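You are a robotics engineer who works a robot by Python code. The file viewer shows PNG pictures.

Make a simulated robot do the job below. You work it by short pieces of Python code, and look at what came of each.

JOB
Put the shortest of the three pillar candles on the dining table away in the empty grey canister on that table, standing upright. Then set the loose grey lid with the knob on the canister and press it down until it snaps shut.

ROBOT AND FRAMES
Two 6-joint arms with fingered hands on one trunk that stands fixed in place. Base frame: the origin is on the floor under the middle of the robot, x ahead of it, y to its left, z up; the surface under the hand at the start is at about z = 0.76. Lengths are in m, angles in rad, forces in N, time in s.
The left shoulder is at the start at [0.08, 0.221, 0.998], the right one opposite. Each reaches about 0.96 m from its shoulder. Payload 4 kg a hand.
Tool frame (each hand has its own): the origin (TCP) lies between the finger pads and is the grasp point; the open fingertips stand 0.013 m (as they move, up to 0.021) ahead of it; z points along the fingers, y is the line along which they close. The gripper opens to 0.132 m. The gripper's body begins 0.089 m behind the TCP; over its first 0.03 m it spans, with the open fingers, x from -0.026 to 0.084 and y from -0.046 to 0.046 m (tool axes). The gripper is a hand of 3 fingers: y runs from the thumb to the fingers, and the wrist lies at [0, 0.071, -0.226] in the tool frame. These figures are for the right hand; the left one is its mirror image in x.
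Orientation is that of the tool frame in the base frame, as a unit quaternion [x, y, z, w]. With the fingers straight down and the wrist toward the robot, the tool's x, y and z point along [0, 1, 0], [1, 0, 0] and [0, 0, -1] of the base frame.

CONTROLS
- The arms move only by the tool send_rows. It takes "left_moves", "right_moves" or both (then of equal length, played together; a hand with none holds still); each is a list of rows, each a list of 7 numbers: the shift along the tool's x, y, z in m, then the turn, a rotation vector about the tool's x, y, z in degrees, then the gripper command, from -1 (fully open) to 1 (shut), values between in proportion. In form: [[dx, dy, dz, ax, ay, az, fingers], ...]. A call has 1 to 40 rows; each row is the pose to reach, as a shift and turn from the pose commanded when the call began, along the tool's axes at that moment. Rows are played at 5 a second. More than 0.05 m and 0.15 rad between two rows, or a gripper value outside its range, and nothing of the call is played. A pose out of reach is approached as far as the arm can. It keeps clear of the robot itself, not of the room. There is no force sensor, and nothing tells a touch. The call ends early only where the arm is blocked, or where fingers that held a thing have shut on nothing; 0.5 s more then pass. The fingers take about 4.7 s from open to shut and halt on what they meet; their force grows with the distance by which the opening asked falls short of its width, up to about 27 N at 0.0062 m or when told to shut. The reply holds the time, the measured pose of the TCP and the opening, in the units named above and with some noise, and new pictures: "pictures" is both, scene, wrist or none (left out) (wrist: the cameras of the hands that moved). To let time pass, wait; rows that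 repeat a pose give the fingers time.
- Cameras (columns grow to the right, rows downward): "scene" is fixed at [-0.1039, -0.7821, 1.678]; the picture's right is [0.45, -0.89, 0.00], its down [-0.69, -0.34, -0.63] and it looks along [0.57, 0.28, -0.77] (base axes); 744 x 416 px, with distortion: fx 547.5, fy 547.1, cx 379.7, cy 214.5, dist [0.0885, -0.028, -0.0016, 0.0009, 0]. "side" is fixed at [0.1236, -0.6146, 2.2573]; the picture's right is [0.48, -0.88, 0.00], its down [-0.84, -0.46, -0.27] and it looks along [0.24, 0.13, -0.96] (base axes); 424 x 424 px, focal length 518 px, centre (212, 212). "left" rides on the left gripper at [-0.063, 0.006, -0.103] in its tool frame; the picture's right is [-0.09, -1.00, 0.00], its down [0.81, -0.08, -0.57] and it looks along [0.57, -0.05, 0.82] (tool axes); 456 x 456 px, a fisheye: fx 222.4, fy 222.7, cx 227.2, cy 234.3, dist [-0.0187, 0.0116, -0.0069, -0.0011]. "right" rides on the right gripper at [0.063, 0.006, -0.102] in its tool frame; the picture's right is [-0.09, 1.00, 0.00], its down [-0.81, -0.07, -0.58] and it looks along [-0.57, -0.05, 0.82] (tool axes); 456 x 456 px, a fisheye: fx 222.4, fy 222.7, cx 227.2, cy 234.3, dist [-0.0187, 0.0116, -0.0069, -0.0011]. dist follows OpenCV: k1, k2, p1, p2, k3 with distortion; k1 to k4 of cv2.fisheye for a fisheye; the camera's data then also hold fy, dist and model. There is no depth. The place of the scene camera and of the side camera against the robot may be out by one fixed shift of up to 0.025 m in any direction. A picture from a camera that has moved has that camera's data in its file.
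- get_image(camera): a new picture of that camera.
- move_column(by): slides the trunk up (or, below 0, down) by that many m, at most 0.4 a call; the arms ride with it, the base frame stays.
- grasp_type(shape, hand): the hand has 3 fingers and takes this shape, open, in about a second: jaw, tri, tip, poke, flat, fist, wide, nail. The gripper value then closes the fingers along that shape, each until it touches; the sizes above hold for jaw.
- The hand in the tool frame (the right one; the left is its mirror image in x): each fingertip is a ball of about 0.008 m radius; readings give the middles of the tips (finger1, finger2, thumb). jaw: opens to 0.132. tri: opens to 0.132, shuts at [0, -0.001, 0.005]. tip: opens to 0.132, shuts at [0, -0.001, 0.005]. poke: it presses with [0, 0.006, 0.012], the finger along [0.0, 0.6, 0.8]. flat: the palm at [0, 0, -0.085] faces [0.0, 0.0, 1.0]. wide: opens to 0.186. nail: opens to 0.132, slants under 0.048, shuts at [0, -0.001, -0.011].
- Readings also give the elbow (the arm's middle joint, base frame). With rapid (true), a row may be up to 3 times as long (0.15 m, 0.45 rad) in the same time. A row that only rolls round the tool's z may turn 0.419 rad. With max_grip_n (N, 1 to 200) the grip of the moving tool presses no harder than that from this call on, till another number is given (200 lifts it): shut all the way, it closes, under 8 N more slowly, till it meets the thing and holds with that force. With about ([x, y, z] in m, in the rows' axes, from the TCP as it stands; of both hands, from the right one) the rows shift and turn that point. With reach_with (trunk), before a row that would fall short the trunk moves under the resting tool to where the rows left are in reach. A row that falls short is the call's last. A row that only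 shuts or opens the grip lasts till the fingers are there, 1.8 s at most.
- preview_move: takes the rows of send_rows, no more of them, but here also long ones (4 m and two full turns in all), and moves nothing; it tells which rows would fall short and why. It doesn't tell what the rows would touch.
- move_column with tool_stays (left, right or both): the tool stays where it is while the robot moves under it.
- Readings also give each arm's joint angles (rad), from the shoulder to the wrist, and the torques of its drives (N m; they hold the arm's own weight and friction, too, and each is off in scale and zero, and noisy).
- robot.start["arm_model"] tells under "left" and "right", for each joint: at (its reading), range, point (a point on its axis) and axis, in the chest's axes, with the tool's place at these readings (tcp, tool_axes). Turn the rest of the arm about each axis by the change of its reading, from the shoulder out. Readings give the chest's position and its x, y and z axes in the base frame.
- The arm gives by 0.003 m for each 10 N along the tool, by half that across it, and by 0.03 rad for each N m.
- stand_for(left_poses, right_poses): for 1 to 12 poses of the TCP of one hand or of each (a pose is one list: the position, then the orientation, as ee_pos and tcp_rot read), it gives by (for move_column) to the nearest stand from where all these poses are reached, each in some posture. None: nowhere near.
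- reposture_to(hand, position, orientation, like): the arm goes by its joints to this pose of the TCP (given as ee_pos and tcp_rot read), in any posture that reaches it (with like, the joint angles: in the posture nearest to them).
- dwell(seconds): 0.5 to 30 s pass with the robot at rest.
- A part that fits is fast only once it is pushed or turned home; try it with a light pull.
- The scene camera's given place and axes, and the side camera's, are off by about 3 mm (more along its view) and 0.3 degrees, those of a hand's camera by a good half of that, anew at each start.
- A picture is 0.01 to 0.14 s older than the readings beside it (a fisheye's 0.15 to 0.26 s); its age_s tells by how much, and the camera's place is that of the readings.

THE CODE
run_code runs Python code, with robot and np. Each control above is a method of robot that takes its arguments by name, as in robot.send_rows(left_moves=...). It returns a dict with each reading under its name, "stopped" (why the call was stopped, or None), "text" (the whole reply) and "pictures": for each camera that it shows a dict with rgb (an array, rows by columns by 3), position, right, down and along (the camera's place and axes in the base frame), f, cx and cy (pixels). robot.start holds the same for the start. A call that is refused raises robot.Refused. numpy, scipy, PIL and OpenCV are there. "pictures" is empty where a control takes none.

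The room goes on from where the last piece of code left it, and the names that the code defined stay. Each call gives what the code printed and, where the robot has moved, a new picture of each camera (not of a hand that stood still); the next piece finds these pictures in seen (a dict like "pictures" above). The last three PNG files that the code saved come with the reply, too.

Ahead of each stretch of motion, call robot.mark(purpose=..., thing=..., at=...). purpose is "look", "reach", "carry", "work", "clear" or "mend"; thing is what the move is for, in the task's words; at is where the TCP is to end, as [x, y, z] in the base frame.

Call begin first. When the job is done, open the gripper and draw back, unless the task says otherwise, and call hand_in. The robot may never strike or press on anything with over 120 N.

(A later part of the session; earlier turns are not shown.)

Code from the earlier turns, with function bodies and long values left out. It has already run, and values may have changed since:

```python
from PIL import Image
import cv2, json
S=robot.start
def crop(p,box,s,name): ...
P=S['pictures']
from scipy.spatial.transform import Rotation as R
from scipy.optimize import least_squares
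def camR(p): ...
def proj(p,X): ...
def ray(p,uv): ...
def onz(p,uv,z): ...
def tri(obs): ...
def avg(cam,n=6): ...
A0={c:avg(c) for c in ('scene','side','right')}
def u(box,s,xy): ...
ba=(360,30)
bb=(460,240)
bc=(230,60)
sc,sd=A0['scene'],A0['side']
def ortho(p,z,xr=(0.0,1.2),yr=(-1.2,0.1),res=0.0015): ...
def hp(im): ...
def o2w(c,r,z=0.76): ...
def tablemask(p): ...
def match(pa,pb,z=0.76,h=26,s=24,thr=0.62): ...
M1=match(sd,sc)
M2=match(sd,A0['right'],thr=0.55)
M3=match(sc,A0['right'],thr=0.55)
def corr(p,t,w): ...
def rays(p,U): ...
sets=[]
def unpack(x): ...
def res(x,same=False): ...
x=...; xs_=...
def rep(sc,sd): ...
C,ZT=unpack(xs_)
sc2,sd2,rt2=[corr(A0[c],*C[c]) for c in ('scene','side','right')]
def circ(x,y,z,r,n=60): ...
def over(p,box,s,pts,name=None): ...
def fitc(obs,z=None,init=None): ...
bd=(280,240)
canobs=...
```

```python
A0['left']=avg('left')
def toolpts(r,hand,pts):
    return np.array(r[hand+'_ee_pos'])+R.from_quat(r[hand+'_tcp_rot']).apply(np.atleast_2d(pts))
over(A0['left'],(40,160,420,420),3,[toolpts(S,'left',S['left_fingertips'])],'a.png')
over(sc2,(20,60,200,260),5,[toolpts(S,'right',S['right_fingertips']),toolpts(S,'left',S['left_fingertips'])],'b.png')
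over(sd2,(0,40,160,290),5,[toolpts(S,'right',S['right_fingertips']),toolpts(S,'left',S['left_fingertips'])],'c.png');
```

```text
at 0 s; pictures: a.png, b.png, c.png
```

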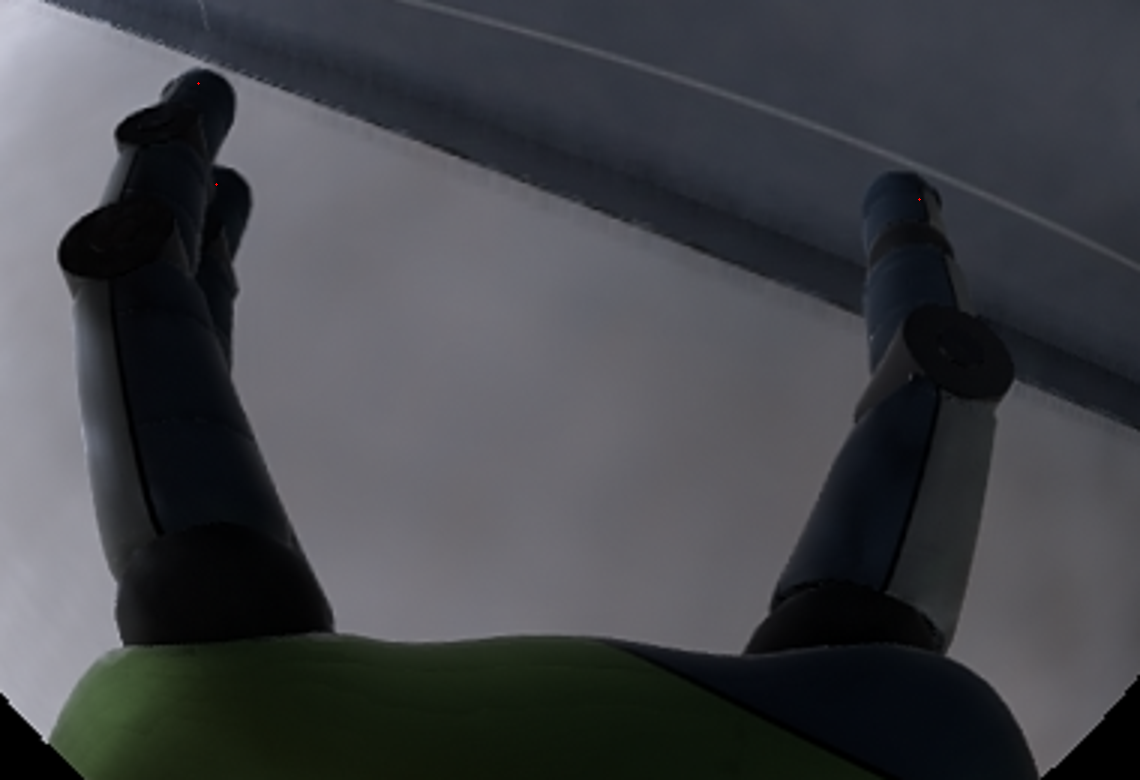

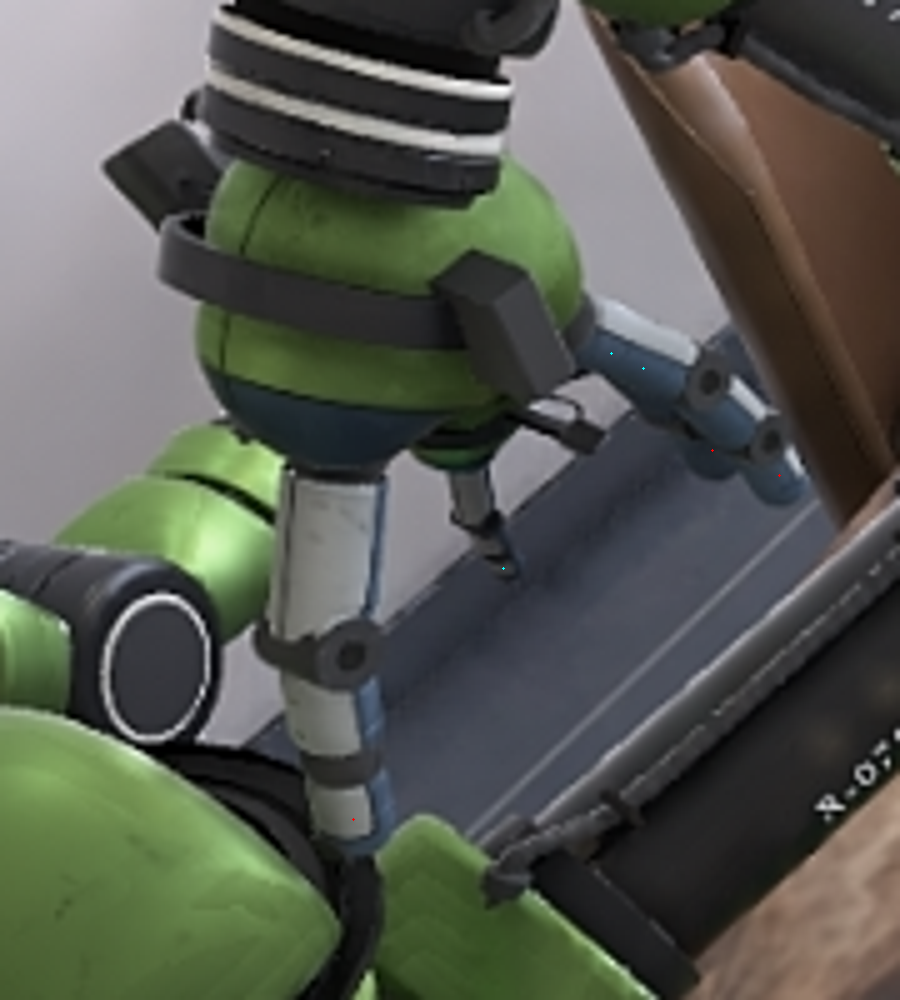

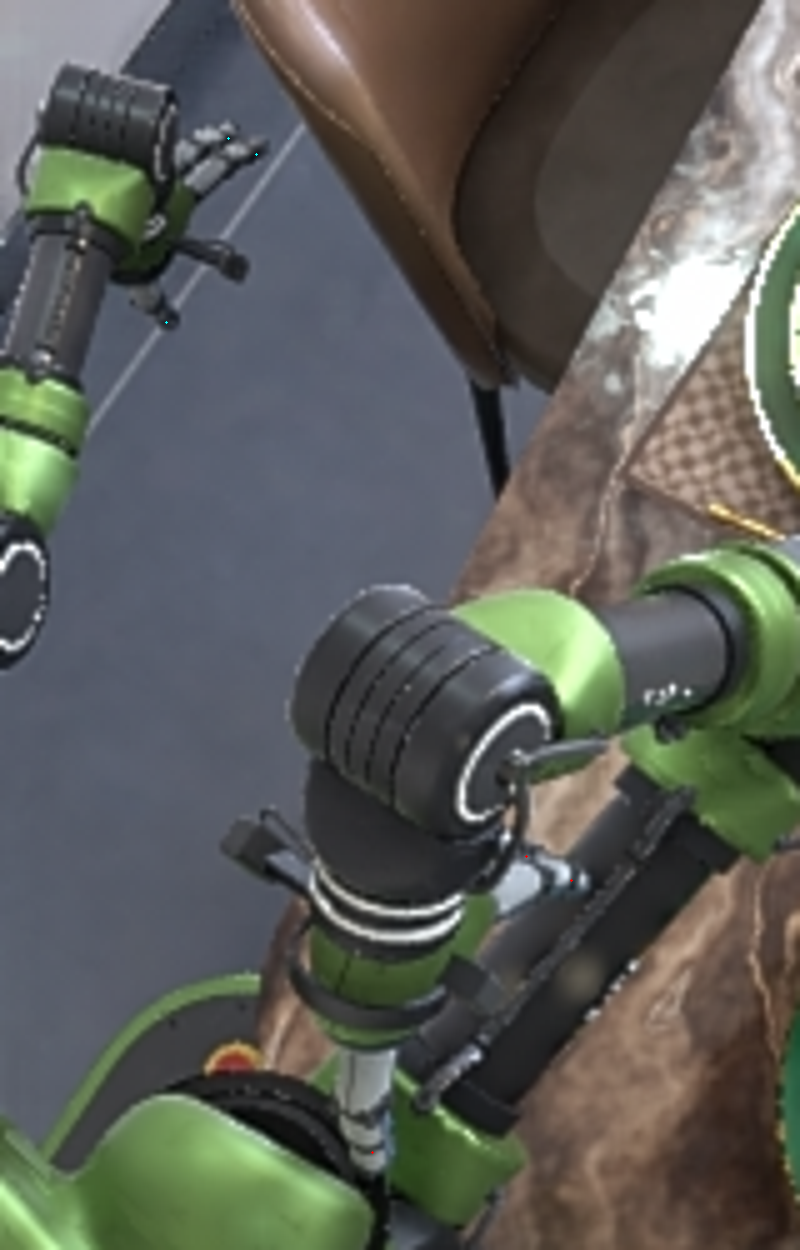

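```python
def intool(p,r,hand):
    Rm=R.from_quat(r[hand+'_tcp_rot']).as_matrix(); q=dict(p); q['position']=Rm.T@(p['position']-np.array(r[hand+'_ee_pos']))
    for k in ('right','down','along'): q[k]=Rm.T@p[k]
    return q
def onx(p,uv,x):
    d=ray(p,uv); return p['position']+d*(x-p['position'][0])/d[0]
lt=intool(P['left'],S,'left'); rtool=intool(P['right'],S,'right')
print({k:v for k,v in rtool.items() if k!='rgb'})
b=(40,160)
for n,q,x in [('tip',(199,104),-0.012),('dip',(156,124),-0.0215),('pip',(117,241),-0.023),('base',(222,620),-0.012),('ttip',(902,210),0),('tk',(958,353),-0.012),('tring',(910,258),0),('tbase',(850,690),0)]:
    print(n,onx(lt,u(b,3,q),x))
AM=S['arm_model']['right']
def fk(q,chest=np.array(S['chest position']),cax=np.array(S['chest axes'])):
    Rm=np.eye(3); t=np.zeros(3); pts=[]
    for i in range(7):
        a=np.array(AM['axis'][i]); p=np.array(AM['point'][i]); pts.append(Rm@p+t)
        Ri=R.from_rotvec(a*(q[i]-AM['at'][i])).as_matrix()
        t=t+Rm@(p-Ri@p); Rm=Rm@Ri
    B=cax.T
    return chest+B@(Rm@np.array(AM['tcp'])+t), B@Rm@np.array(AM['tool_axes']).T, chest+np.array(pts)@B.T
p_,R_,pts_=fk(S['right_joint angles']); print(p_,R_,pts_)
print((pts_-p_)@R_)
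```

```text
{'position': array([ 0.0645,  0.0073, -0.1029]), 'right': array([-0.0926,  0.9958, -0.0002]), 'down': array([-0.8139, -0.0758, -0.5761]), 'along': array([-0.5736, -0.0532,  0.8175]), 'f': 222.4, 'cx': 227.2, 'cy': 234.3, 'fy': 222.7, 'dist': array([-0.0187,  0.0116, -0.0069, -0.0011]), 'model': 'fisheye', 'age_s': 0.191}
tip [-0.012   0.0682 -0.0042]
dip [-0.0215  0.0602 -0.0301]
pip [-0.023   0.0487 -0.0582]
base [-0.012   0.0278 -0.0891]
ttip [ 0.     -0.0678 -0.0024]
tk [-0.012  -0.0474 -0.0548]
tring [ 0.     -0.062  -0.0187]
tbase [ 0.     -0.0269 -0.0902]
[ 0.2109 -0.2629  1.1184] [[-0.0005  1.      0.0029]
 [ 1.      0.0005  0.0026]
 [ 0.0026  0.0029 -1.    ]] [[ 0.0786 -0.2207  1.1012]
 [ 0.0787 -0.2206  0.9976]
 [ 0.1887 -0.2439  1.0001]
 [ 0.4447 -0.298   1.0435]
 [ 0.4129 -0.2913  1.1547]
 [ 0.2809 -0.2634  1.3442]
 [ 0.236  -0.2633  1.2904]]
[[ 0.0422 -0.1323  0.0169]
 [ 0.042  -0.1325  0.1205]
 [ 0.0187 -0.0225  0.1183]
 [-0.0354  0.2336  0.0755]
 [-0.0284  0.2021 -0.0357]
 [-0.      0.0707 -0.2256]
 [-0.      0.0257 -0.172 ]]
at 0 s; pictures: none, as the robot has not moved
```

```python
def Rdown(yaw):
    a=np.radians(yaw); y=np.array([np.cos(a),np.sin(a),0]); z=np.array([0,0,-1.]); return np.stack([np.cross(y,z),y,z],1)
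idx=[0,1,3,4,5,6]; lo=np.array(AM['range'])[idx,0]; hi=np.array(AM['range'])[idx,1]
def full(v): q=np.zeros(7); q[idx]=v; return q
def ik(pos,Rm,q0,dz=0):
    ch=np.array(S['chest position'])+[0,0,dz]
    def r(v):
        p,Rr,_=fk(full(v),ch); return np.r_[p-pos,0.2*R.from_matrix(Rm.T@Rr).as_rotvec()]
    f=least_squares(r,np.clip(np.array(q0)[idx],lo+1e-3,hi-1e-3),bounds=(lo,hi)); return full(f.x),np.linalg.norm(f.fun),fk(full(f.x),ch)[2]
print(np.linalg.norm(pts_[3]-pts_[1]),np.linalg.norm(pts_[5]-pts_[3]))
rng=np.random.default_rng(0)
def allik(pos,Rm,dz):
    out=[]
    for k in range(14):
        q,e,pp=ik(pos,Rm,full(rng.uniform(lo,hi))*[0.3,1,0,1,1,1,1],dz)
        if e<1e-3 and not any(np.abs(q-o[0]).max()<0.05 for o in out): out.append((q,pp[3]))
    return out
for dz in (0.1,0.17):
  for n,pos,yaws in (('candle',[.785,-.482,.835],(105,115)),('can',[.473,-.843,.84],(80,100)),('lid',[.317,-.852,.795],(70,90))):
    for yw in yaws:
        for q,e in allik(np.array(pos),Rdown(yw),dz): print(dz,n,yw,q.round(2),e.round(3))
b1=(20,60);b2=(0,40)
for n,a,b in (('block top',(482,278),(462,968)),('block end',(545,385),(490,1003)),('cam',(150,165),(250,845))):
    X,e=tri([(sc2,u(b1,5,a)),(sd2,u(b2,5,b))]); print(n,R.from_quat(S['right_tcp_rot']).inv().apply(X-S['right_ee_pos']),e)
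over(A0['right'],(40,160,420,420),3,[toolpts(S,'right',S['right_fingertips'])],'a.png');
```

```text
0.3768822927488439 0.34417691875736395
0.1 candle 105 [0.27 1.3  0.   0.46 2.54 1.39 1.03] [ 0.436 -0.321  1.034]
0.1 candle 105 [ 0.27  1.3   0.    0.46 -0.6  -1.39 -2.11] [ 0.436 -0.321  1.034]
0.1 candle 115 [ 0.28  1.22  0.    0.63 -0.52 -1.37 -2.31] [ 0.429 -0.323  1.004]
0.1 can 80 [0.94 1.13 0.   0.83 2.65 1.45 0.74] [ 0.289 -0.507  0.971]
0.1 can 80 [ 0.94  1.13  0.    0.83 -0.49 -1.45 -2.4 ] [ 0.289 -0.507  0.971]
0.1 can 100 [0.96 1.07 0.   0.95 2.86 1.38 0.39] [ 0.276 -0.506  0.951]
0.1 can 100 [ 0.97  1.07  0.    0.95 -0.28 -1.38 -2.75] [ 0.276 -0.506  0.951]
0.1 lid 70 [ 1.14  0.86  0.    1.24 -0.47 -1.56 -2.49] [ 0.209 -0.5    0.881]
0.1 lid 70 [1.14 0.86 0.   1.24 2.67 1.56 0.66] [ 0.209 -0.5    0.881]
0.1 lid 90 [ 1.17  0.82  0.    1.32 -0.26 -1.48 -2.8 ] [ 0.196 -0.497  0.869]
0.17 candle 115 [0.28 1.17 0.   0.52 2.6  1.23 0.91] [ 0.425 -0.322  1.058]
0.17 candle 115 [ 0.28  1.17  0.    0.52 -0.54 -1.23 -2.23] [ 0.425 -0.322  1.058]
0.17 can 80 [0.94 1.06 0.   0.76 2.64 1.33 0.81] [ 0.283 -0.499  1.017]
0.17 can 80 [ 0.94  1.06  0.    0.76 -0.5  -1.33 -2.34] [ 0.283 -0.499  1.017]
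0.17 can 100 [ 0.97  0.99  0.    0.89 -0.29 -1.25 -2.71] [ 0.269 -0.496  0.995]
0.17 can 100 [0.97 0.99 0.   0.89 2.85 1.25 0.43] [ 0.269 -0.496  0.995]
0.17 lid 70 [ 1.14  0.78  0.    1.17 -0.48 -1.43 -2.42] [ 0.201 -0.485  0.928]
0.17 lid 70 [1.14 0.78 0.   1.17 2.67 1.43 0.72] [ 0.201 -0.485  0.928]
0.17 lid 90 [ 1.17  0.74  0.    1.25 -0.26 -1.34 -2.77] [ 0.189 -0.479  0.917]
block top [-0.0336  0.0022 -0.1299] [array([ 0.3, -0. ]), array([-0.1,  0. ])]
block end [-0.0434 -0.002  -0.1042] [array([-0.1,  0.1]), array([ 0.1, -0.1])]
cam [ 0.073   0.0048 -0.1214] [array([ 1. , -0.1]), array([-0.5,  0.2])]
at 0 s; pictures: a.png
```

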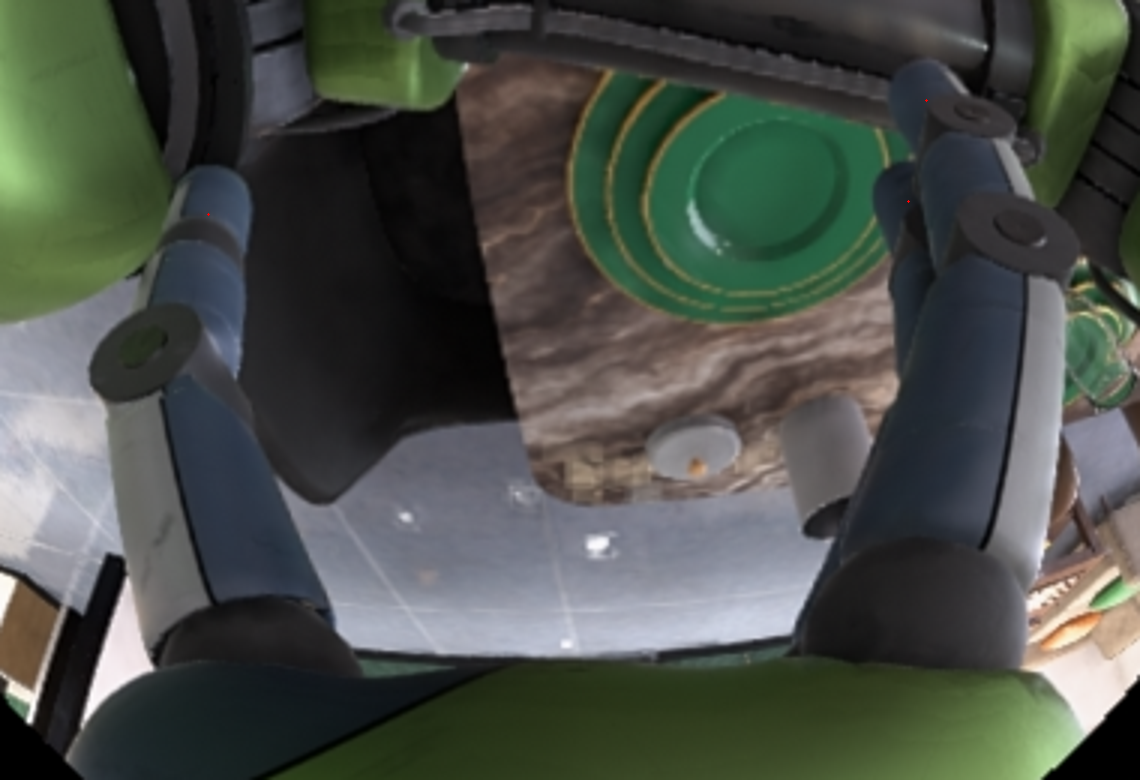

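```python
from scipy.spatial.transform import Slerp
def pose(r): return np.array(r['right_ee_pos']),R.from_quat(r['right_tcp_rot']).as_matrix()
def mkrows(p0,R0,path):
    return [list(map(float,np.r_[R0.T@(p-p0),np.degrees(R.from_matrix(R0.T@Rm).as_rotvec()),g])) for p,Rm,g in path]
def gw(w): return float(np.clip(1-2*w/0.132,-1,1))
def ease(n): 
    t=np.arange(1,n+1)/n; return 0.5*t+0.5*(3*t*t-2*t**3)
p0,R0=pose(S); p0=p0+[0,0,0.15]
p1=np.array([0.755,-0.482,1.01])
q=np.array(S['right_joint angles'])
path=[]
for s in ease(24):
    sy=1-(1-s)**1.6
    path.append((p0+(p1-p0)*[s,s,s**1.5],Rdown(113*sy),gw(0.132+(0.092-0.132)*s)))
    q,e,pp=ik(path[-1][0],path[-1][1],q,0.15); print(path[-1][0].round(3),round(113*sy),q.round(2),round(e,4),pp[3].round(2))
print(robot.stand_for(right_poses=[list(p)+list(R.from_matrix(Rdown(y)).as_quat()) for p,y in (([.785,-.482,.835],113),([.473,-.843,.84],85),([.317,-.852,.795],70))])['text'])
print(onz(sd2,(45,20),0.85),onz(sd2,(62,68),0.85),onz(sd2,(100,115),0.8))
```

```text
[ 0.228 -0.269  1.267] 4 [ 0.19  1.56  0.    2.14  0.18  1.89 -0.15] 0.0 [ 0.45 -0.29  1.18]
[ 0.243 -0.275  1.265] 9 [ 0.18  1.54  0.    2.12  0.23  1.94 -0.18] 0.0 [ 0.45 -0.29  1.17]
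[ 0.261 -0.282  1.261] 15 [ 0.17  1.52  0.    2.1   0.3   2.   -0.21] 0.0 [ 0.45 -0.29  1.17]
[ 0.28  -0.29   1.257] 21 [ 0.12  1.48  0.    2.09  0.38  2.01 -0.2 ] 0.0136 [ 0.45 -0.27  1.15]
[ 0.302 -0.299  1.251] 28 [ 0.07  1.45  0.    2.09  0.47  2.01 -0.17] 0.0292 [ 0.45 -0.25  1.14]
[ 0.325 -0.308  1.244] 34 [ 0.02  1.4   0.    2.09  0.58  2.01 -0.14] 0.044 [ 0.45 -0.23  1.12]
[ 0.349 -0.318  1.236] 41 [-0.02  1.36  0.    2.08  0.7   2.01 -0.1 ] 0.0574 [ 0.45 -0.21  1.11]
[ 0.375 -0.329  1.226] 49 [-0.05  1.3   0.    2.08  0.83  2.01 -0.06] 0.0691 [ 0.45 -0.2   1.09]
[ 0.402 -0.339  1.215] 56 [-0.06  1.25  0.    2.06  0.98  2.01 -0.01] 0.0788 [ 0.45 -0.2   1.07]
[ 0.429 -0.35   1.203] 63 [-0.06  1.2   0.    2.04  1.13  2.01  0.04] 0.0861 [ 0.44 -0.2   1.05]
[ 0.457 -0.362  1.19 ] 69 [-0.04  1.15  0.    2.01  1.29  2.01  0.1 ] 0.0903 [ 0.44 -0.21  1.03]
[ 0.485 -0.373  1.177] 76 [-0.01  1.11  0.    1.96  1.45  2.01  0.16] 0.0912 [ 0.43 -0.22  1.01]
[ 0.513 -0.384  1.162] 82 [0.03 1.08 0.   1.9  1.62 2.01 0.23] 0.0884 [ 0.43 -0.23  1.  ]
[ 0.541 -0.396  1.147] 87 [0.07 1.07 0.   1.84 1.8  2.01 0.3 ] 0.0818 [ 0.42 -0.24  1.  ]
[ 0.568 -0.407  1.131] 92 [0.12 1.07 0.   1.76 1.97 2.01 0.36] 0.0715 [ 0.42 -0.26  1.  ]
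[ 0.595 -0.417  1.116] 97 [0.16 1.09 0.   1.66 2.13 2.01 0.42] 0.0577 [ 0.42 -0.28  1.01]
[ 0.621 -0.428  1.1  ] 101 [0.21 1.12 0.   1.55 2.28 2.01 0.48] 0.0407 [ 0.42 -0.29  1.02]
[ 0.645 -0.438  1.084] 104 [0.25 1.15 0.   1.44 2.41 2.01 0.53] 0.021 [ 0.43 -0.31  1.03]
[ 0.669 -0.447  1.069] 107 [0.27 1.18 0.   1.34 2.5  2.01 0.57] 0.0 [ 0.43 -0.32  1.04]
[ 0.69  -0.456  1.055] 109 [0.28 1.19 0.   1.25 2.55 1.93 0.6 ] 0.0 [ 0.43 -0.32  1.04]
[ 0.71  -0.464  1.042] 111 [0.28 1.21 0.   1.16 2.58 1.85 0.62] 0.0 [ 0.43 -0.32  1.05]
[ 0.727 -0.471  1.03 ] 112 [0.29 1.23 0.   1.06 2.6  1.77 0.65] 0.0 [ 0.43 -0.32  1.06]
[ 0.742 -0.477  1.019] 113 [0.29 1.26 0.   0.96 2.62 1.71 0.67] 0.0 [ 0.43 -0.33  1.07]
[ 0.755 -0.482  1.01 ] 113 [0.29 1.29 0.   0.86 2.62 1.65 0.7 ] 0.0 [ 0.43 -0.33  1.08]
by: None
[0.7688 0.3283 0.85  ] [0.6512 0.1881 0.85  ] [0.5886 0.0249 0.8   ]
at 0 s; pictures: scene, side
```

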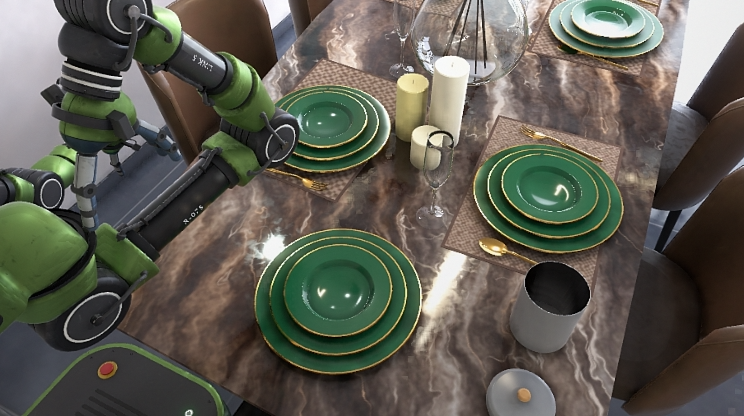

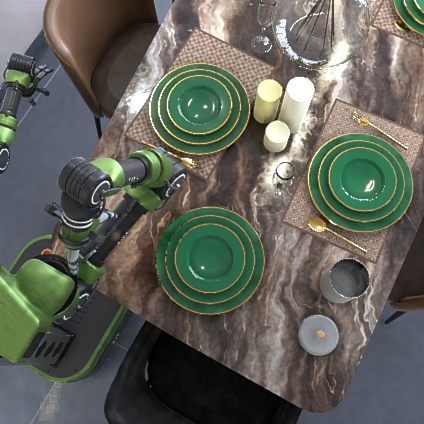

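```python
def Rtilt(yaw,ty=0,tx=0): return Rdown(yaw)@R.from_rotvec(np.radians([tx,ty,0])).as_matrix()
def sf(*L): return robot.stand_for(right_poses=[list(map(float,list(p)+list(R.from_matrix(Rm).as_quat()))) for p,Rm in L])['text']
for yw in (105,113,120,130):
  for ty in (0,-3,-8):
    print('candle',yw,ty,sf(([.785,-.482,.835],Rtilt(yw,ty))), ik(np.array([.785,-.482,.835]),Rtilt(yw,ty),[0.28,1.2,0,0.6,2.6,1.3,0.9],0.1)[0].round(2))
for yw in (70,85,100): print('can',yw,sf(([.473,-.843,.84],Rdown(yw))))
for yw in (50,70,90): print('lid',yw,sf(([.317,-.852,.795],Rdown(yw))))
```

```text
candle 105 0 by: None [0.27 1.3  0.   0.46 2.54 1.39 1.03]
candle 105 -3 by: None [0.28 1.22 0.   0.63 2.58 1.43 1.01]
candle 105 -8 by: None [0.3  1.13 0.   0.81 2.63 1.44 1.  ]
candle 113 0 by: None [0.28 1.23 0.   0.6  2.61 1.38 0.87]
candle 113 -3 by: None [0.29 1.18 0.   0.71 2.65 1.39 0.86]
candle 113 -8 by: 0.0 [0.31 1.1  0.   0.86 2.7  1.4  0.86]
candle 120 0 by: None [0.29 1.19 0.   0.68 2.67 1.35 0.74]
candle 120 -3 by: None [0.3  1.15 0.   0.77 2.71 1.36 0.73]
candle 120 -8 by: 0.0 [0.32 1.09 0.   0.89 2.78 1.36 0.74]
candle 130 0 by: None [0.3  1.15 0.   0.77 2.78 1.32 0.55]
candle 130 -3 by: None [0.32 1.12 0.   0.83 2.82 1.32 0.55]
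candle 130 -8 by: 0.0 [0.33 1.08 0.   0.91 2.86 1.32 0.57]
can 70 by: None
can 85 by: 0.0
can 100 by: 0.0
lid 50 by: 0.0
lid 70 by: 0.0
lid 90 by: 0.0
at 0 s; pictures: scene, side
```

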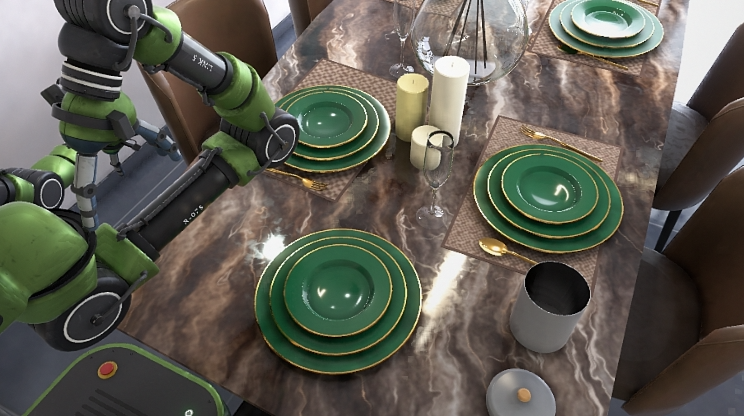

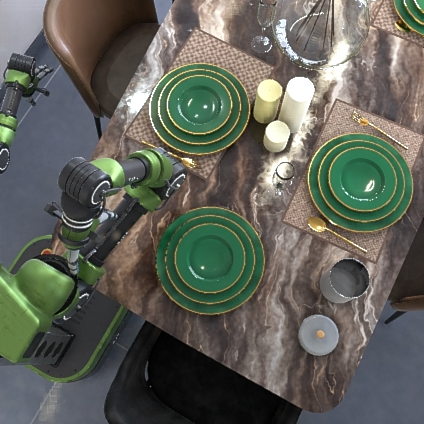

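```python
def jpath(qa,qb,n,dz,ga,gb,pa,pb):
    ch=np.array(S['chest position'])+[0,0,dz]
    ea=pa-fk(qa,ch)[0]; eb=pb-fk(qb,ch)[0]; out=[]
    for s in ease(n):
        p,Rm,_=fk(qa+(qb-qa)*s,ch); out.append((p+ea*(1-s)+eb*s,Rm,ga+(gb-ga)*s))
    return out
p0,R0=pose(S); qs=np.array(S['right_joint angles'])
for dzs in (0.0,0.14):
    pb=np.array([0.755,-0.482,1.01-dzs])
    qb,e,_=ik(pb,Rtilt(113,-2),[0.28,1.2,0,0.6,2.6,1.3,0.9],0)
    path=jpath(qs,qb,22,0,-1,gw(0.092),p0,pb)
    if dzs: 
        for i,(p,Rm,g) in enumerate(path): print((p+[0,0,dzs]).round(3),Rm[:,2].round(2),round(np.linalg.norm(p-(path[i-1][0] if i else p0)),3),round(R.from_matrix(Rm.T@(path[i-1][1] if i else R0)).magnitude(),3))
    path+=[(np.array([0.785,-0.482,z-dzs]),Rtilt(113,-2),gw(0.092)) for z in (0.9,0.835)]
    path+=[(np.array([0.785,-0.482,0.835-dzs]),Rtilt(113,0),gw(0.092))]
    path+=[(np.array([0.75,-0.482,1.09-dzs]),Rtilt(113,0),gw(0.092))]
    print(robot.preview_move(right_moves=mkrows(p0,R0,path))['text'])
```

```text
right hand would fall short: row 26 (row 26: the arm is stretched; short by 0.074 m and 0.0 rad; the last pose is in reach with the trunk moved by 0.05 m; with reach_with the robot looks for a place from which the rows are in reach)
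right fingertips at the last pose, as now bent (base frame): [[0.71, -0.417, 1.086], [0.732, -0.408, 1.086], [0.779, -0.55, 1.087]]
[ 0.216 -0.279  1.265] [-0.05 -0.04 -1.  ] 0.017 0.072
[ 0.219 -0.297  1.275] [-0.1  -0.09 -0.99] 0.021 0.089
[ 0.224 -0.319  1.287] [-0.16 -0.15 -0.97] 0.025 0.102
[ 0.234 -0.343  1.3  ] [-0.22 -0.22 -0.95] 0.029 0.113
[ 0.249 -0.37   1.315] [-0.27 -0.29 -0.92] 0.033 0.122
[ 0.269 -0.398  1.328] [-0.3  -0.36 -0.88] 0.037 0.129
[ 0.296 -0.427  1.34 ] [-0.32 -0.44 -0.84] 0.041 0.133
[ 0.329 -0.455  1.348] [-0.32 -0.5  -0.8 ] 0.044 0.137
[ 0.367 -0.482  1.35 ] [-0.31 -0.56 -0.77] 0.047 0.138
[ 0.411 -0.506  1.347] [-0.27 -0.6  -0.75] 0.05 0.139
[ 0.456 -0.527  1.336] [-0.23 -0.63 -0.74] 0.051 0.138
[ 0.503 -0.543  1.318] [-0.17 -0.64 -0.75] 0.053 0.137
[ 0.549 -0.554  1.293] [-0.12 -0.63 -0.77] 0.053 0.135
[ 0.592 -0.559  1.262] [-0.07 -0.59 -0.8 ] 0.053 0.133
[ 0.63  -0.559  1.227] [-0.03 -0.54 -0.84] 0.052 0.13
[ 0.663 -0.554  1.19 ] [ 0.01 -0.47 -0.88] 0.05 0.125
[ 0.691 -0.546  1.153] [ 0.03 -0.39 -0.92] 0.047 0.12
[ 0.712 -0.534  1.117] [ 0.04 -0.3  -0.95] 0.044 0.113
[ 0.729 -0.521  1.084] [ 0.05 -0.21 -0.98] 0.039 0.105
[ 0.741 -0.507  1.054] [ 0.04 -0.13 -0.99] 0.035 0.095
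[ 0.749 -0.494  1.03 ] [ 0.04 -0.05 -1.  ] 0.029 0.083
[ 0.755 -0.482  1.01 ] [ 0.03  0.01 -1.  ] 0.024 0.069
every row is in reach
right fingertips at the last pose, as now bent (base frame): [[0.71, -0.418, 0.946], [0.732, -0.408, 0.946], [0.779, -0.55, 0.947]]
at 0 s; pictures: scene, side
```

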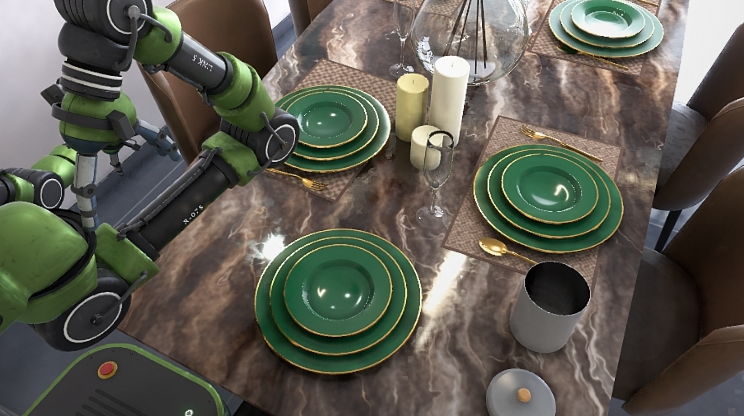

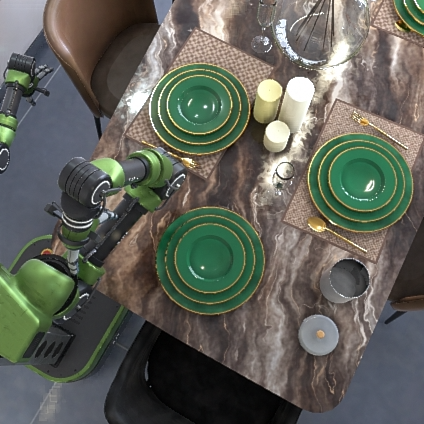

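```python
dzs=0.14
pb=np.array([0.755,-0.482,1.01-dzs])
jp=jpath(qs,qb,22,0,-1,gw(0.092),p0,pb)
path=[];q=qs.copy()
for (p,Rm,g),s in zip(jp,ease(22)):
    f=(p[0]-p0[0])/(pb[0]-p0[0])
    pp=np.array([p[0],0.6*(p0[1]+(pb[1]-p0[1])*s)+0.4*p[1],p[2]-0.07*np.sin(np.pi*s)])
    path.append((pp,Rm,g)); q,e,P_=ik(pp,Rm,q,0); print((pp+[0,0,dzs]).round(3),q.round(2),round(e,4),(P_[3]+[0,0,dzs]).round(2))
rows1=mkrows(p0,R0,path)
print(robot.preview_move(right_moves=rows1)['text'])
```

```text
[ 0.216 -0.273  1.26 ] [ 0.19  1.56  0.    2.15  0.18  1.84 -0.09] 0.0 [ 0.45 -0.29  1.17]
[ 0.219 -0.285  1.263] [ 0.16  1.54  0.    2.13  0.24  1.82 -0.05] 0.0 [ 0.45 -0.28  1.16]
[ 0.224 -0.298  1.267] [ 0.14  1.51  0.    2.11  0.31  1.8  -0.02] 0.0 [ 0.45 -0.27  1.15]
[ 0.234 -0.313  1.272] [0.11 1.47 0.   2.08 0.38 1.79 0.02] 0.0 [ 0.45 -0.26  1.14]
[ 0.249 -0.33   1.277] [0.09 1.44 0.   2.05 0.47 1.77 0.06] 0.0 [ 0.45 -0.26  1.13]
[ 0.269 -0.347  1.282] [0.07 1.4  0.   2.01 0.56 1.76 0.09] 0.0 [ 0.45 -0.25  1.11]
[ 0.296 -0.366  1.286] [0.06 1.36 0.   1.97 0.67 1.76 0.12] 0.0 [ 0.45 -0.24  1.1 ]
[ 0.329 -0.384  1.287] [0.05 1.33 0.   1.92 0.79 1.76 0.15] 0.0 [ 0.45 -0.24  1.08]
[ 0.367 -0.402  1.285] [0.05 1.3  0.   1.86 0.91 1.76 0.19] 0.0 [ 0.45 -0.24  1.07]
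[ 0.411 -0.419  1.278] [0.05 1.27 0.   1.8  1.05 1.77 0.23] 0.0 [ 0.45 -0.24  1.06]
[ 0.456 -0.434  1.266] [0.06 1.25 0.   1.73 1.19 1.77 0.27] 0.0 [ 0.45 -0.24  1.05]
[ 0.503 -0.448  1.249] [0.07 1.23 0.   1.66 1.35 1.78 0.32] 0.0 [ 0.44 -0.25  1.05]
[ 0.549 -0.46   1.227] [0.09 1.22 0.   1.59 1.51 1.79 0.37] 0.0 [ 0.44 -0.25  1.05]
[ 0.592 -0.469  1.202] [0.11 1.22 0.   1.51 1.66 1.78 0.42] 0.0 [ 0.44 -0.26  1.04]
[ 0.63  -0.476  1.174] [0.13 1.22 0.   1.43 1.82 1.78 0.47] 0.0 [ 0.44 -0.27  1.04]
[ 0.663 -0.481  1.144] [0.16 1.22 0.   1.35 1.98 1.77 0.52] 0.0 [ 0.44 -0.28  1.04]
[ 0.691 -0.484  1.116] [0.19 1.23 0.   1.27 2.12 1.75 0.57] 0.0 [ 0.44 -0.29  1.05]
[ 0.712 -0.485  1.088] [0.21 1.23 0.   1.19 2.25 1.73 0.61] 0.0 [ 0.44 -0.3   1.05]
[ 0.729 -0.485  1.063] [0.24 1.25 0.   1.11 2.38 1.71 0.64] 0.0 [ 0.44 -0.31  1.05]
[ 0.741 -0.485  1.042] [0.26 1.26 0.   1.03 2.48 1.69 0.67] 0.0 [ 0.43 -0.32  1.06]
[ 0.749 -0.483  1.024] [0.28 1.27 0.   0.96 2.57 1.67 0.69] 0.0 [ 0.43 -0.32  1.06]
[ 0.755 -0.482  1.01 ] [0.3  1.29 0.   0.9  2.65 1.66 0.7 ] 0.0 [ 0.43 -0.33  1.07]
every row is in reach
right fingertips at the last pose, as now bent (base frame): [[0.715, -0.418, 0.865], [0.737, -0.408, 0.866], [0.784, -0.55, 0.867]]
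at 0 s; pictures: scene, side
```

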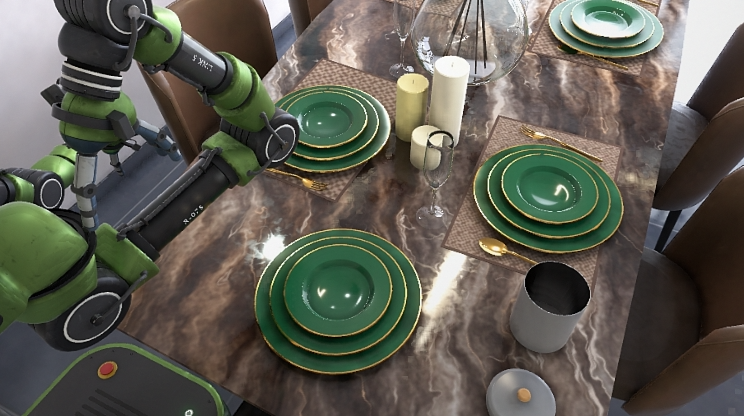

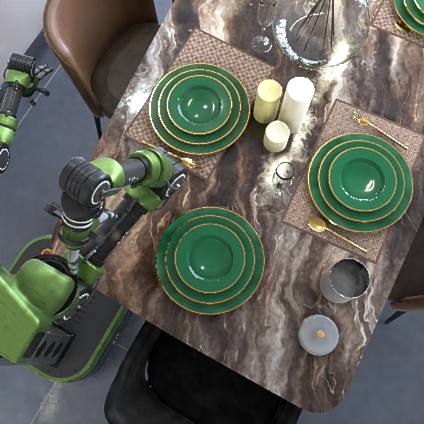

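```python
N=25
jp=jpath(qs,qb,N,0,-1,gw(0.092),p0,pb)
path=[(np.array([p[0],0.6*(p0[1]+(pb[1]-p0[1])*s)+0.4*p[1],p[2]-0.07*np.sin(np.pi*s)]),Rm,g) for (p,Rm,g),s in zip(jp,ease(N))]
rows1=mkrows(p0,R0,path)
def show(r):
    for k in ('stopped','time_s','right_ee_pos','right_tcp_rot','right_grip_width','right_fingertips','right_joint angles','right_joint torques','right_elbow','chest position'): print(k,r.get(k))
robot.mark(purpose='reach',thing='shortest pillar candle',at=[0.785,-0.482,0.835])
r=robot.move_column(by=0.14); show(r)
if not r['stopped']:
    r=robot.send_rows(right_moves=rows1); show(r); print(r['text'][-300:])
    CMD=(pb+[0,0,0.14],Rtilt(113,-2))
    print(np.degrees(R.from_matrix(CMD[1].T@pose(r)[1]).as_rotvec()))
```

```text
stopped None
time_s 2.4
right_ee_pos [0.2166, -0.2621, 1.2567]
right_tcp_rot [0.707, 0.707, 0.0, -0.002]
right_grip_width 0.1315
right_fingertips [[0.0118, 0.0738, 0.0051], [-0.0119, 0.0739, 0.0047], [-0.0003, -0.0752, 0.0034]]
right_joint angles [0.209, 1.592, 0.0, 2.168, 0.138, 1.836, -0.127]
right_joint torques [-0.43, 16.38, -0.92, -2.15, 0.0, -0.34, -0.08]
right_elbow [0.4466, -0.2965, 1.1828]
chest position [0.0055, -0.0007, 1.1374]
stopped None
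time_s 8.7
right_ee_pos [0.7549, -0.4821, 1.0121]
right_tcp_rot [-0.201, 0.98, 0.001, 0.016]
right_grip_width 0.091
right_fingertips [[0.0115, 0.0537, 0.0052], [-0.0112, 0.0541, 0.0052], [0.0003, -0.0551, 0.0039]]
right_joint angles [0.3, 1.271, 0.0, 0.948, 2.642, 1.679, 0.684]
right_joint torques [-0.17, 25.11, -0.73, 6.29, -0.45, -0.16, -0.14]
right_elbow [0.4339, -0.3299, 1.0645]
chest position [0.0052, -0.0002, 1.1363]
0.73, 6.29, -0.45, -0.16, -0.14]
right_elbow: [0.4339, -0.3299, 1.0645]
right joints allow a turn about the tool's z of: [0.698, -0.349]
trunk travel left (down, up): [-0.39, 0.45]
chest position: [0.0052, -0.0002, 1.1363]
chest axes: [[1.0, 0.0, -0.0039], [0.0, 1.0, 0.0001], [0.0039, -0.0001, 1.0]]
[ 0.2499  0.1814 -0.1858]
at 9 s; pictures: scene, right, left, side
```

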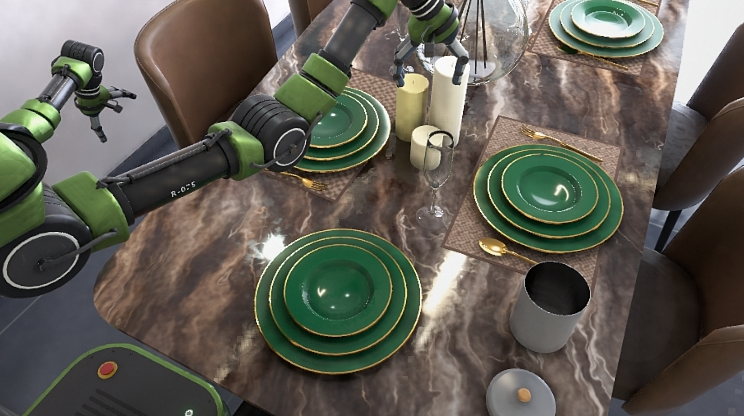

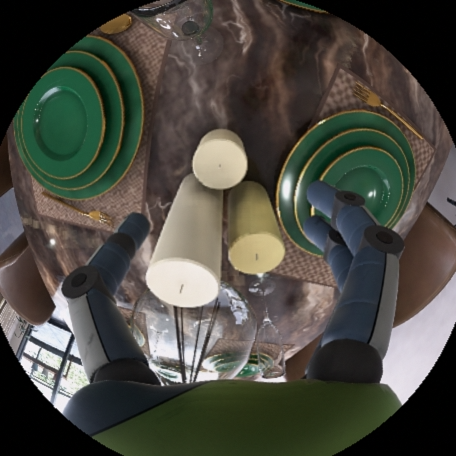

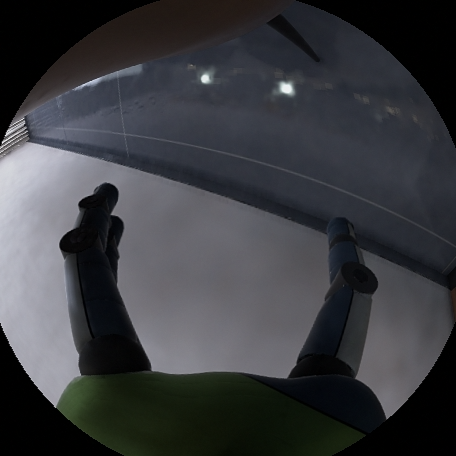

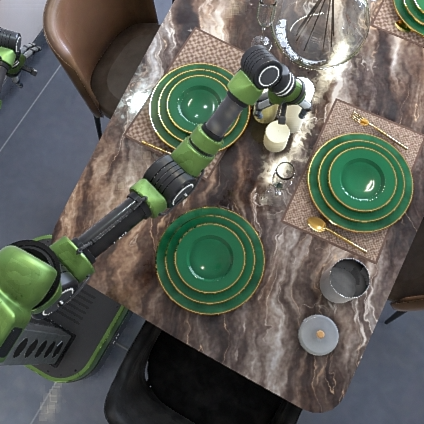

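```python
def avg2(cam,n=6):
    Ls=[robot.get_image(camera=cam) for _ in range(n)]
    L=[l['pictures'][cam] for l in Ls]
    p=dict(L[-1]); p['rgb']=np.mean([np.asarray(l['rgb'],float) for l in L],0)
    for k in ('position','right','down','along'): p[k]=np.mean([l[k] for l in L],0)
    return p,Ls
h1,Ls=avg2('right'); print(Ls[0].keys()); print([l['pictures']['right']['position'] for l in Ls])
r1=r
ht=intool(h1,r1,'right'); print({k:v for k,v in ht.items() if k!='rgb'})
over(h1,(130,110,310,320),5,[circ(.7853,-.4823,.8327,.0357),circ(.7853,-.4823,ZT,.0357),circ(.8665,-.4945,.968,.0365),circ(.8567,-.4108,.9048,.036)],'a.png')
over(h1,(40,160,420,420),3,[toolpts(r1,'right',r1['right_fingertips'])],'b.png')
s1=corr(avg('scene'),*C['scene'])
over(s1,(350,0,510,130),7,[toolpts(r1,'right',r1['right_fingertips'])],'c.png');
```

```text
dict_keys(['stopped', 'text', 'taken', 'pictures'])
[array([ 0.6923, -0.501 ,  1.1117]), array([ 0.6923, -0.501 ,  1.1117]), array([ 0.6923, -0.501 ,  1.1117]), array([ 0.6923, -0.501 ,  1.1117]), array([ 0.6923, -0.501 ,  1.1117]), array([ 0.6923, -0.501 ,  1.1117])]
{'position': array([ 0.0618,  0.0068, -0.1016]), 'right': array([-0.0926,  0.9957, -0.001 ]), 'down': array([-0.8148, -0.0764, -0.5748]), 'along': array([-0.5724, -0.0524,  0.8183]), 'f': 222.4, 'cx': 227.2, 'cy': 234.3, 'fy': 222.7, 'dist': array([-0.0187,  0.0116, -0.0069, -0.0011]), 'model': 'fisheye', 'age_s': 0.171}
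at 9 s; pictures: a.png, b.png, c.png
```

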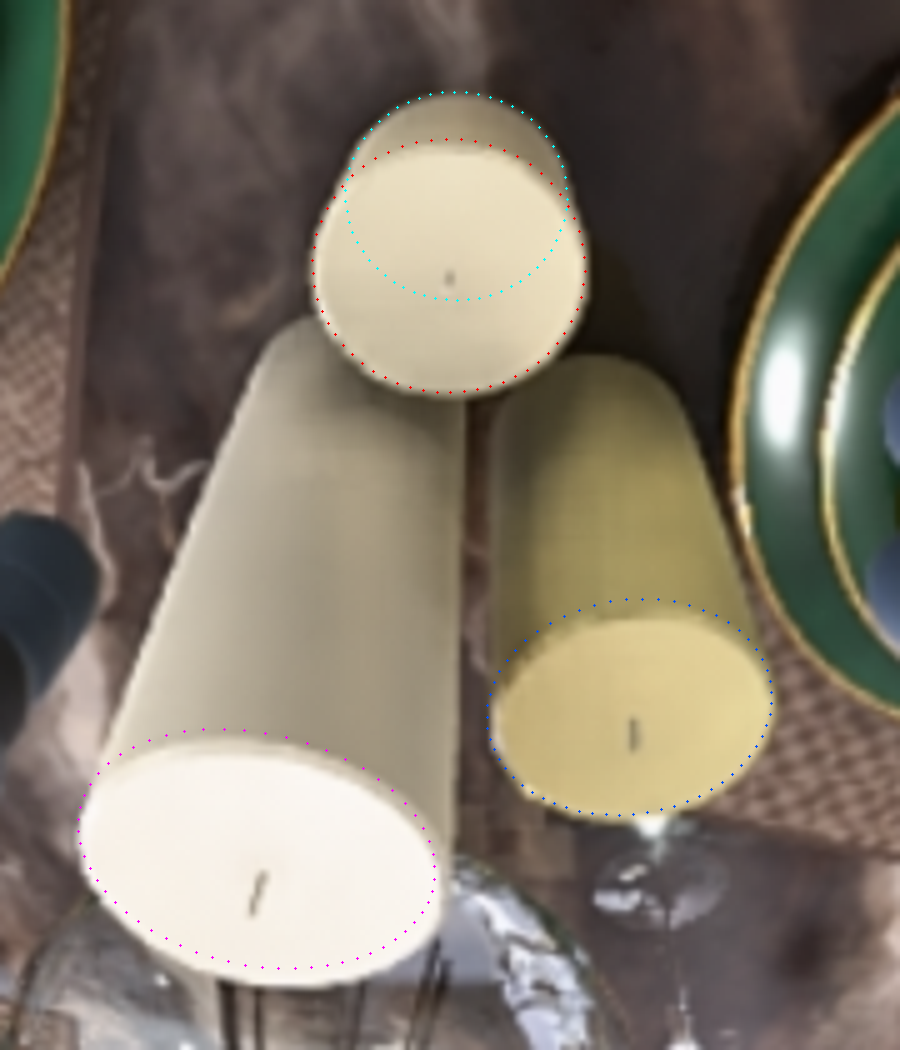

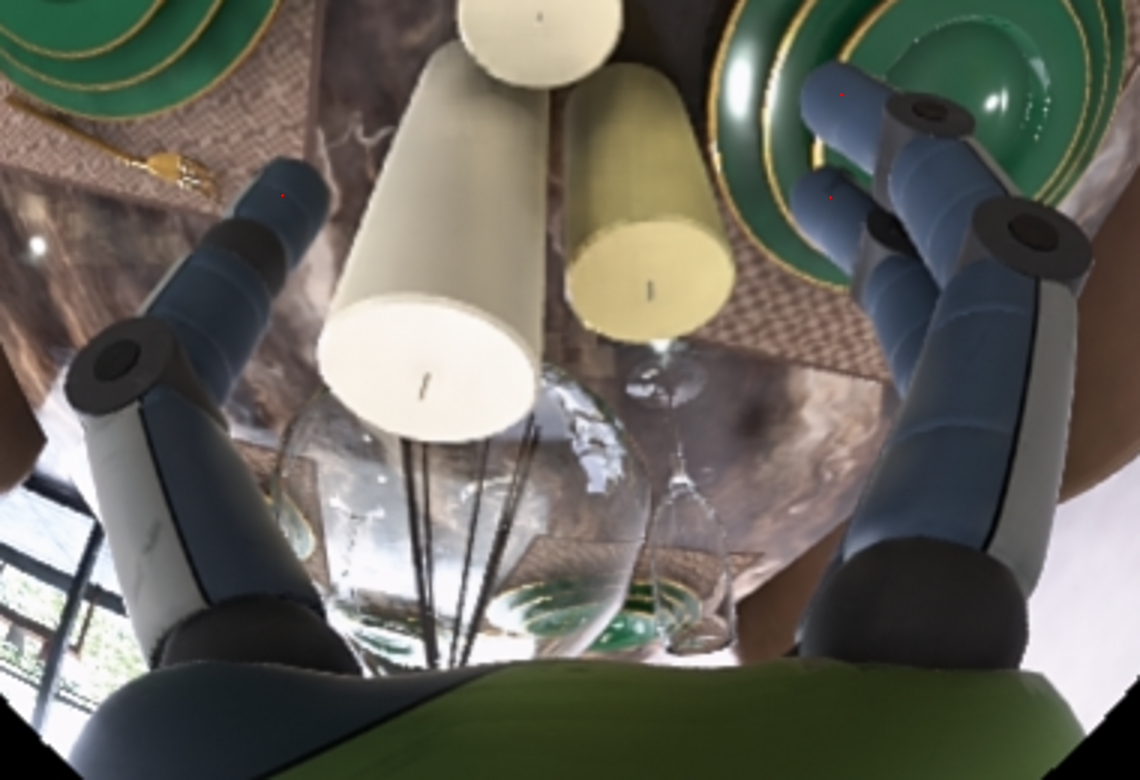

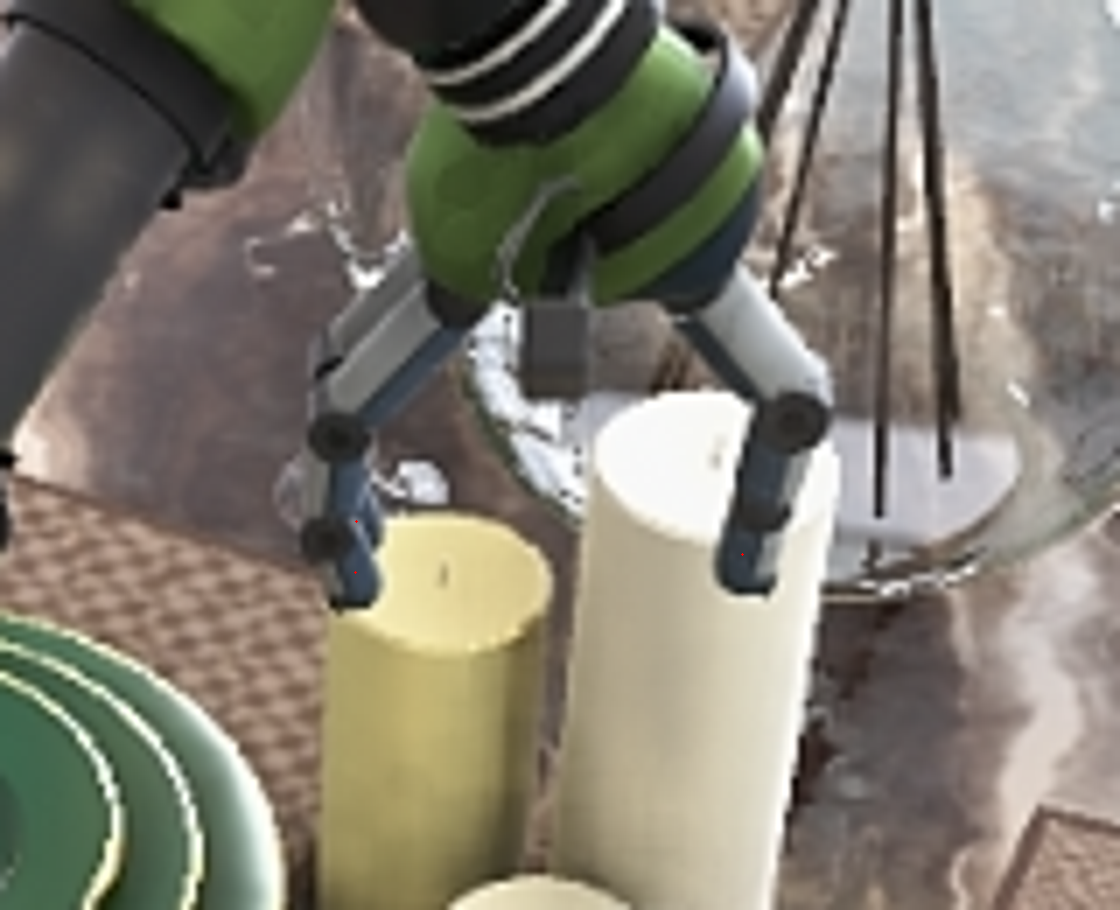

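```python
_r=np.array([-0.0926,0.9957,0.]); _a=np.array([-0.5728,-0.0533,0.818]); _a-=_r*(_a@_r); _a/=np.linalg.norm(_a); _r/=np.linalg.norm(_r)
CT=np.array([_r,np.cross(_a,_r),_a]); CP=np.array([0.063,0.006,-0.1023])
def campose(p):
    Rm=R.from_matrix(camR(p).T@CT).as_matrix(); return p['position']-Rm@CP,Rm
def now(): return campose(robot.get_image(camera='right')['pictures']['right'])
pc,Rc=now(); print(pc,np.degrees(R.from_matrix(CMD[1].T@Rc).as_rotvec()))
CMD=(pc,Rc)
TIP=np.array([0,-0.0005,0.0045])
Rg=Rtilt(113,-6); pg=np.array([0.7858,-0.4822,0.826])-Rg@TIP
def slerp(Ra,Rb,s): return Ra@R.from_rotvec(R.from_matrix(Ra.T@Rb).as_rotvec()*s).as_matrix()
def sm(x): x=np.clip(x,0,1); return 3*x*x-2*x**3
def go(path,**kw):
    global CMD
    r=robot.send_rows(right_moves=mkrows(*CMD,path),**kw); CMD=(path[-1][0].copy(),path[-1][1].copy()); show(r)
    pc,Rc=now(); print('err mm',((pc-CMD[0])*1000).round(1),'deg',np.degrees(R.from_matrix(CMD[1].T@Rc).as_rotvec()).round(2))
    return r
path=[]
for s in ease(11):
    h=sm(s/0.7)
    path.append((pc+(pg-pc)*[h,h,s],slerp(Rc,Rg,sm(s/0.6)),gw(0.092)))
print(robot.preview_move(right_moves=mkrows(*CMD,path))['text'])
robot.mark(purpose='reach',thing='shortest pillar candle',at=list(map(float,pg)))
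r=go(path)
h2,_=avg2('right',4)
over(h2,(60,110,400,400),3,[circ(.7858,-.4822,.8335,.0357),toolpts(r,'right',r['right_fingertips'])],'a.png')
s2=corr(avg('scene',4),*C['scene'])
over(s2,(360,30,500,180),6,[toolpts(r,'right',r['right_fingertips'])],'b.png');
```

```text
[ 0.7556 -0.4808  1.0114] [ 0.1893  0.2107 -0.1835]
every row is in reach
right fingertips at the last pose, as now bent (base frame): [[0.753, -0.436, 0.824], [0.775, -0.427, 0.826], [0.806, -0.532, 0.826]]
stopped None
time_s 11.3
right_ee_pos [0.786, -0.4801, 0.8301]
right_tcp_rot [-0.196, 0.979, 0.013, 0.053]
right_grip_width 0.091
right_fingertips [[0.0115, 0.0537, 0.0052], [-0.0112, 0.0541, 0.0052], [0.0003, -0.0551, 0.0039]]
right_joint angles [0.305, 1.061, 0.0, 0.824, 2.681, 1.351, 0.888]
right_joint torques [-0.92, 24.9, -0.78, 6.73, -0.58, -0.29, 0.0]
right_elbow [0.4109, -0.3262, 0.9849]
chest position [0.0052, -0.0002, 1.1363]
err mm [ 0.1 -0.2  0.6] deg [-0.3  -0.3   0.26]
at 11 s; pictures: scene, right, side, a.png, b.png
```

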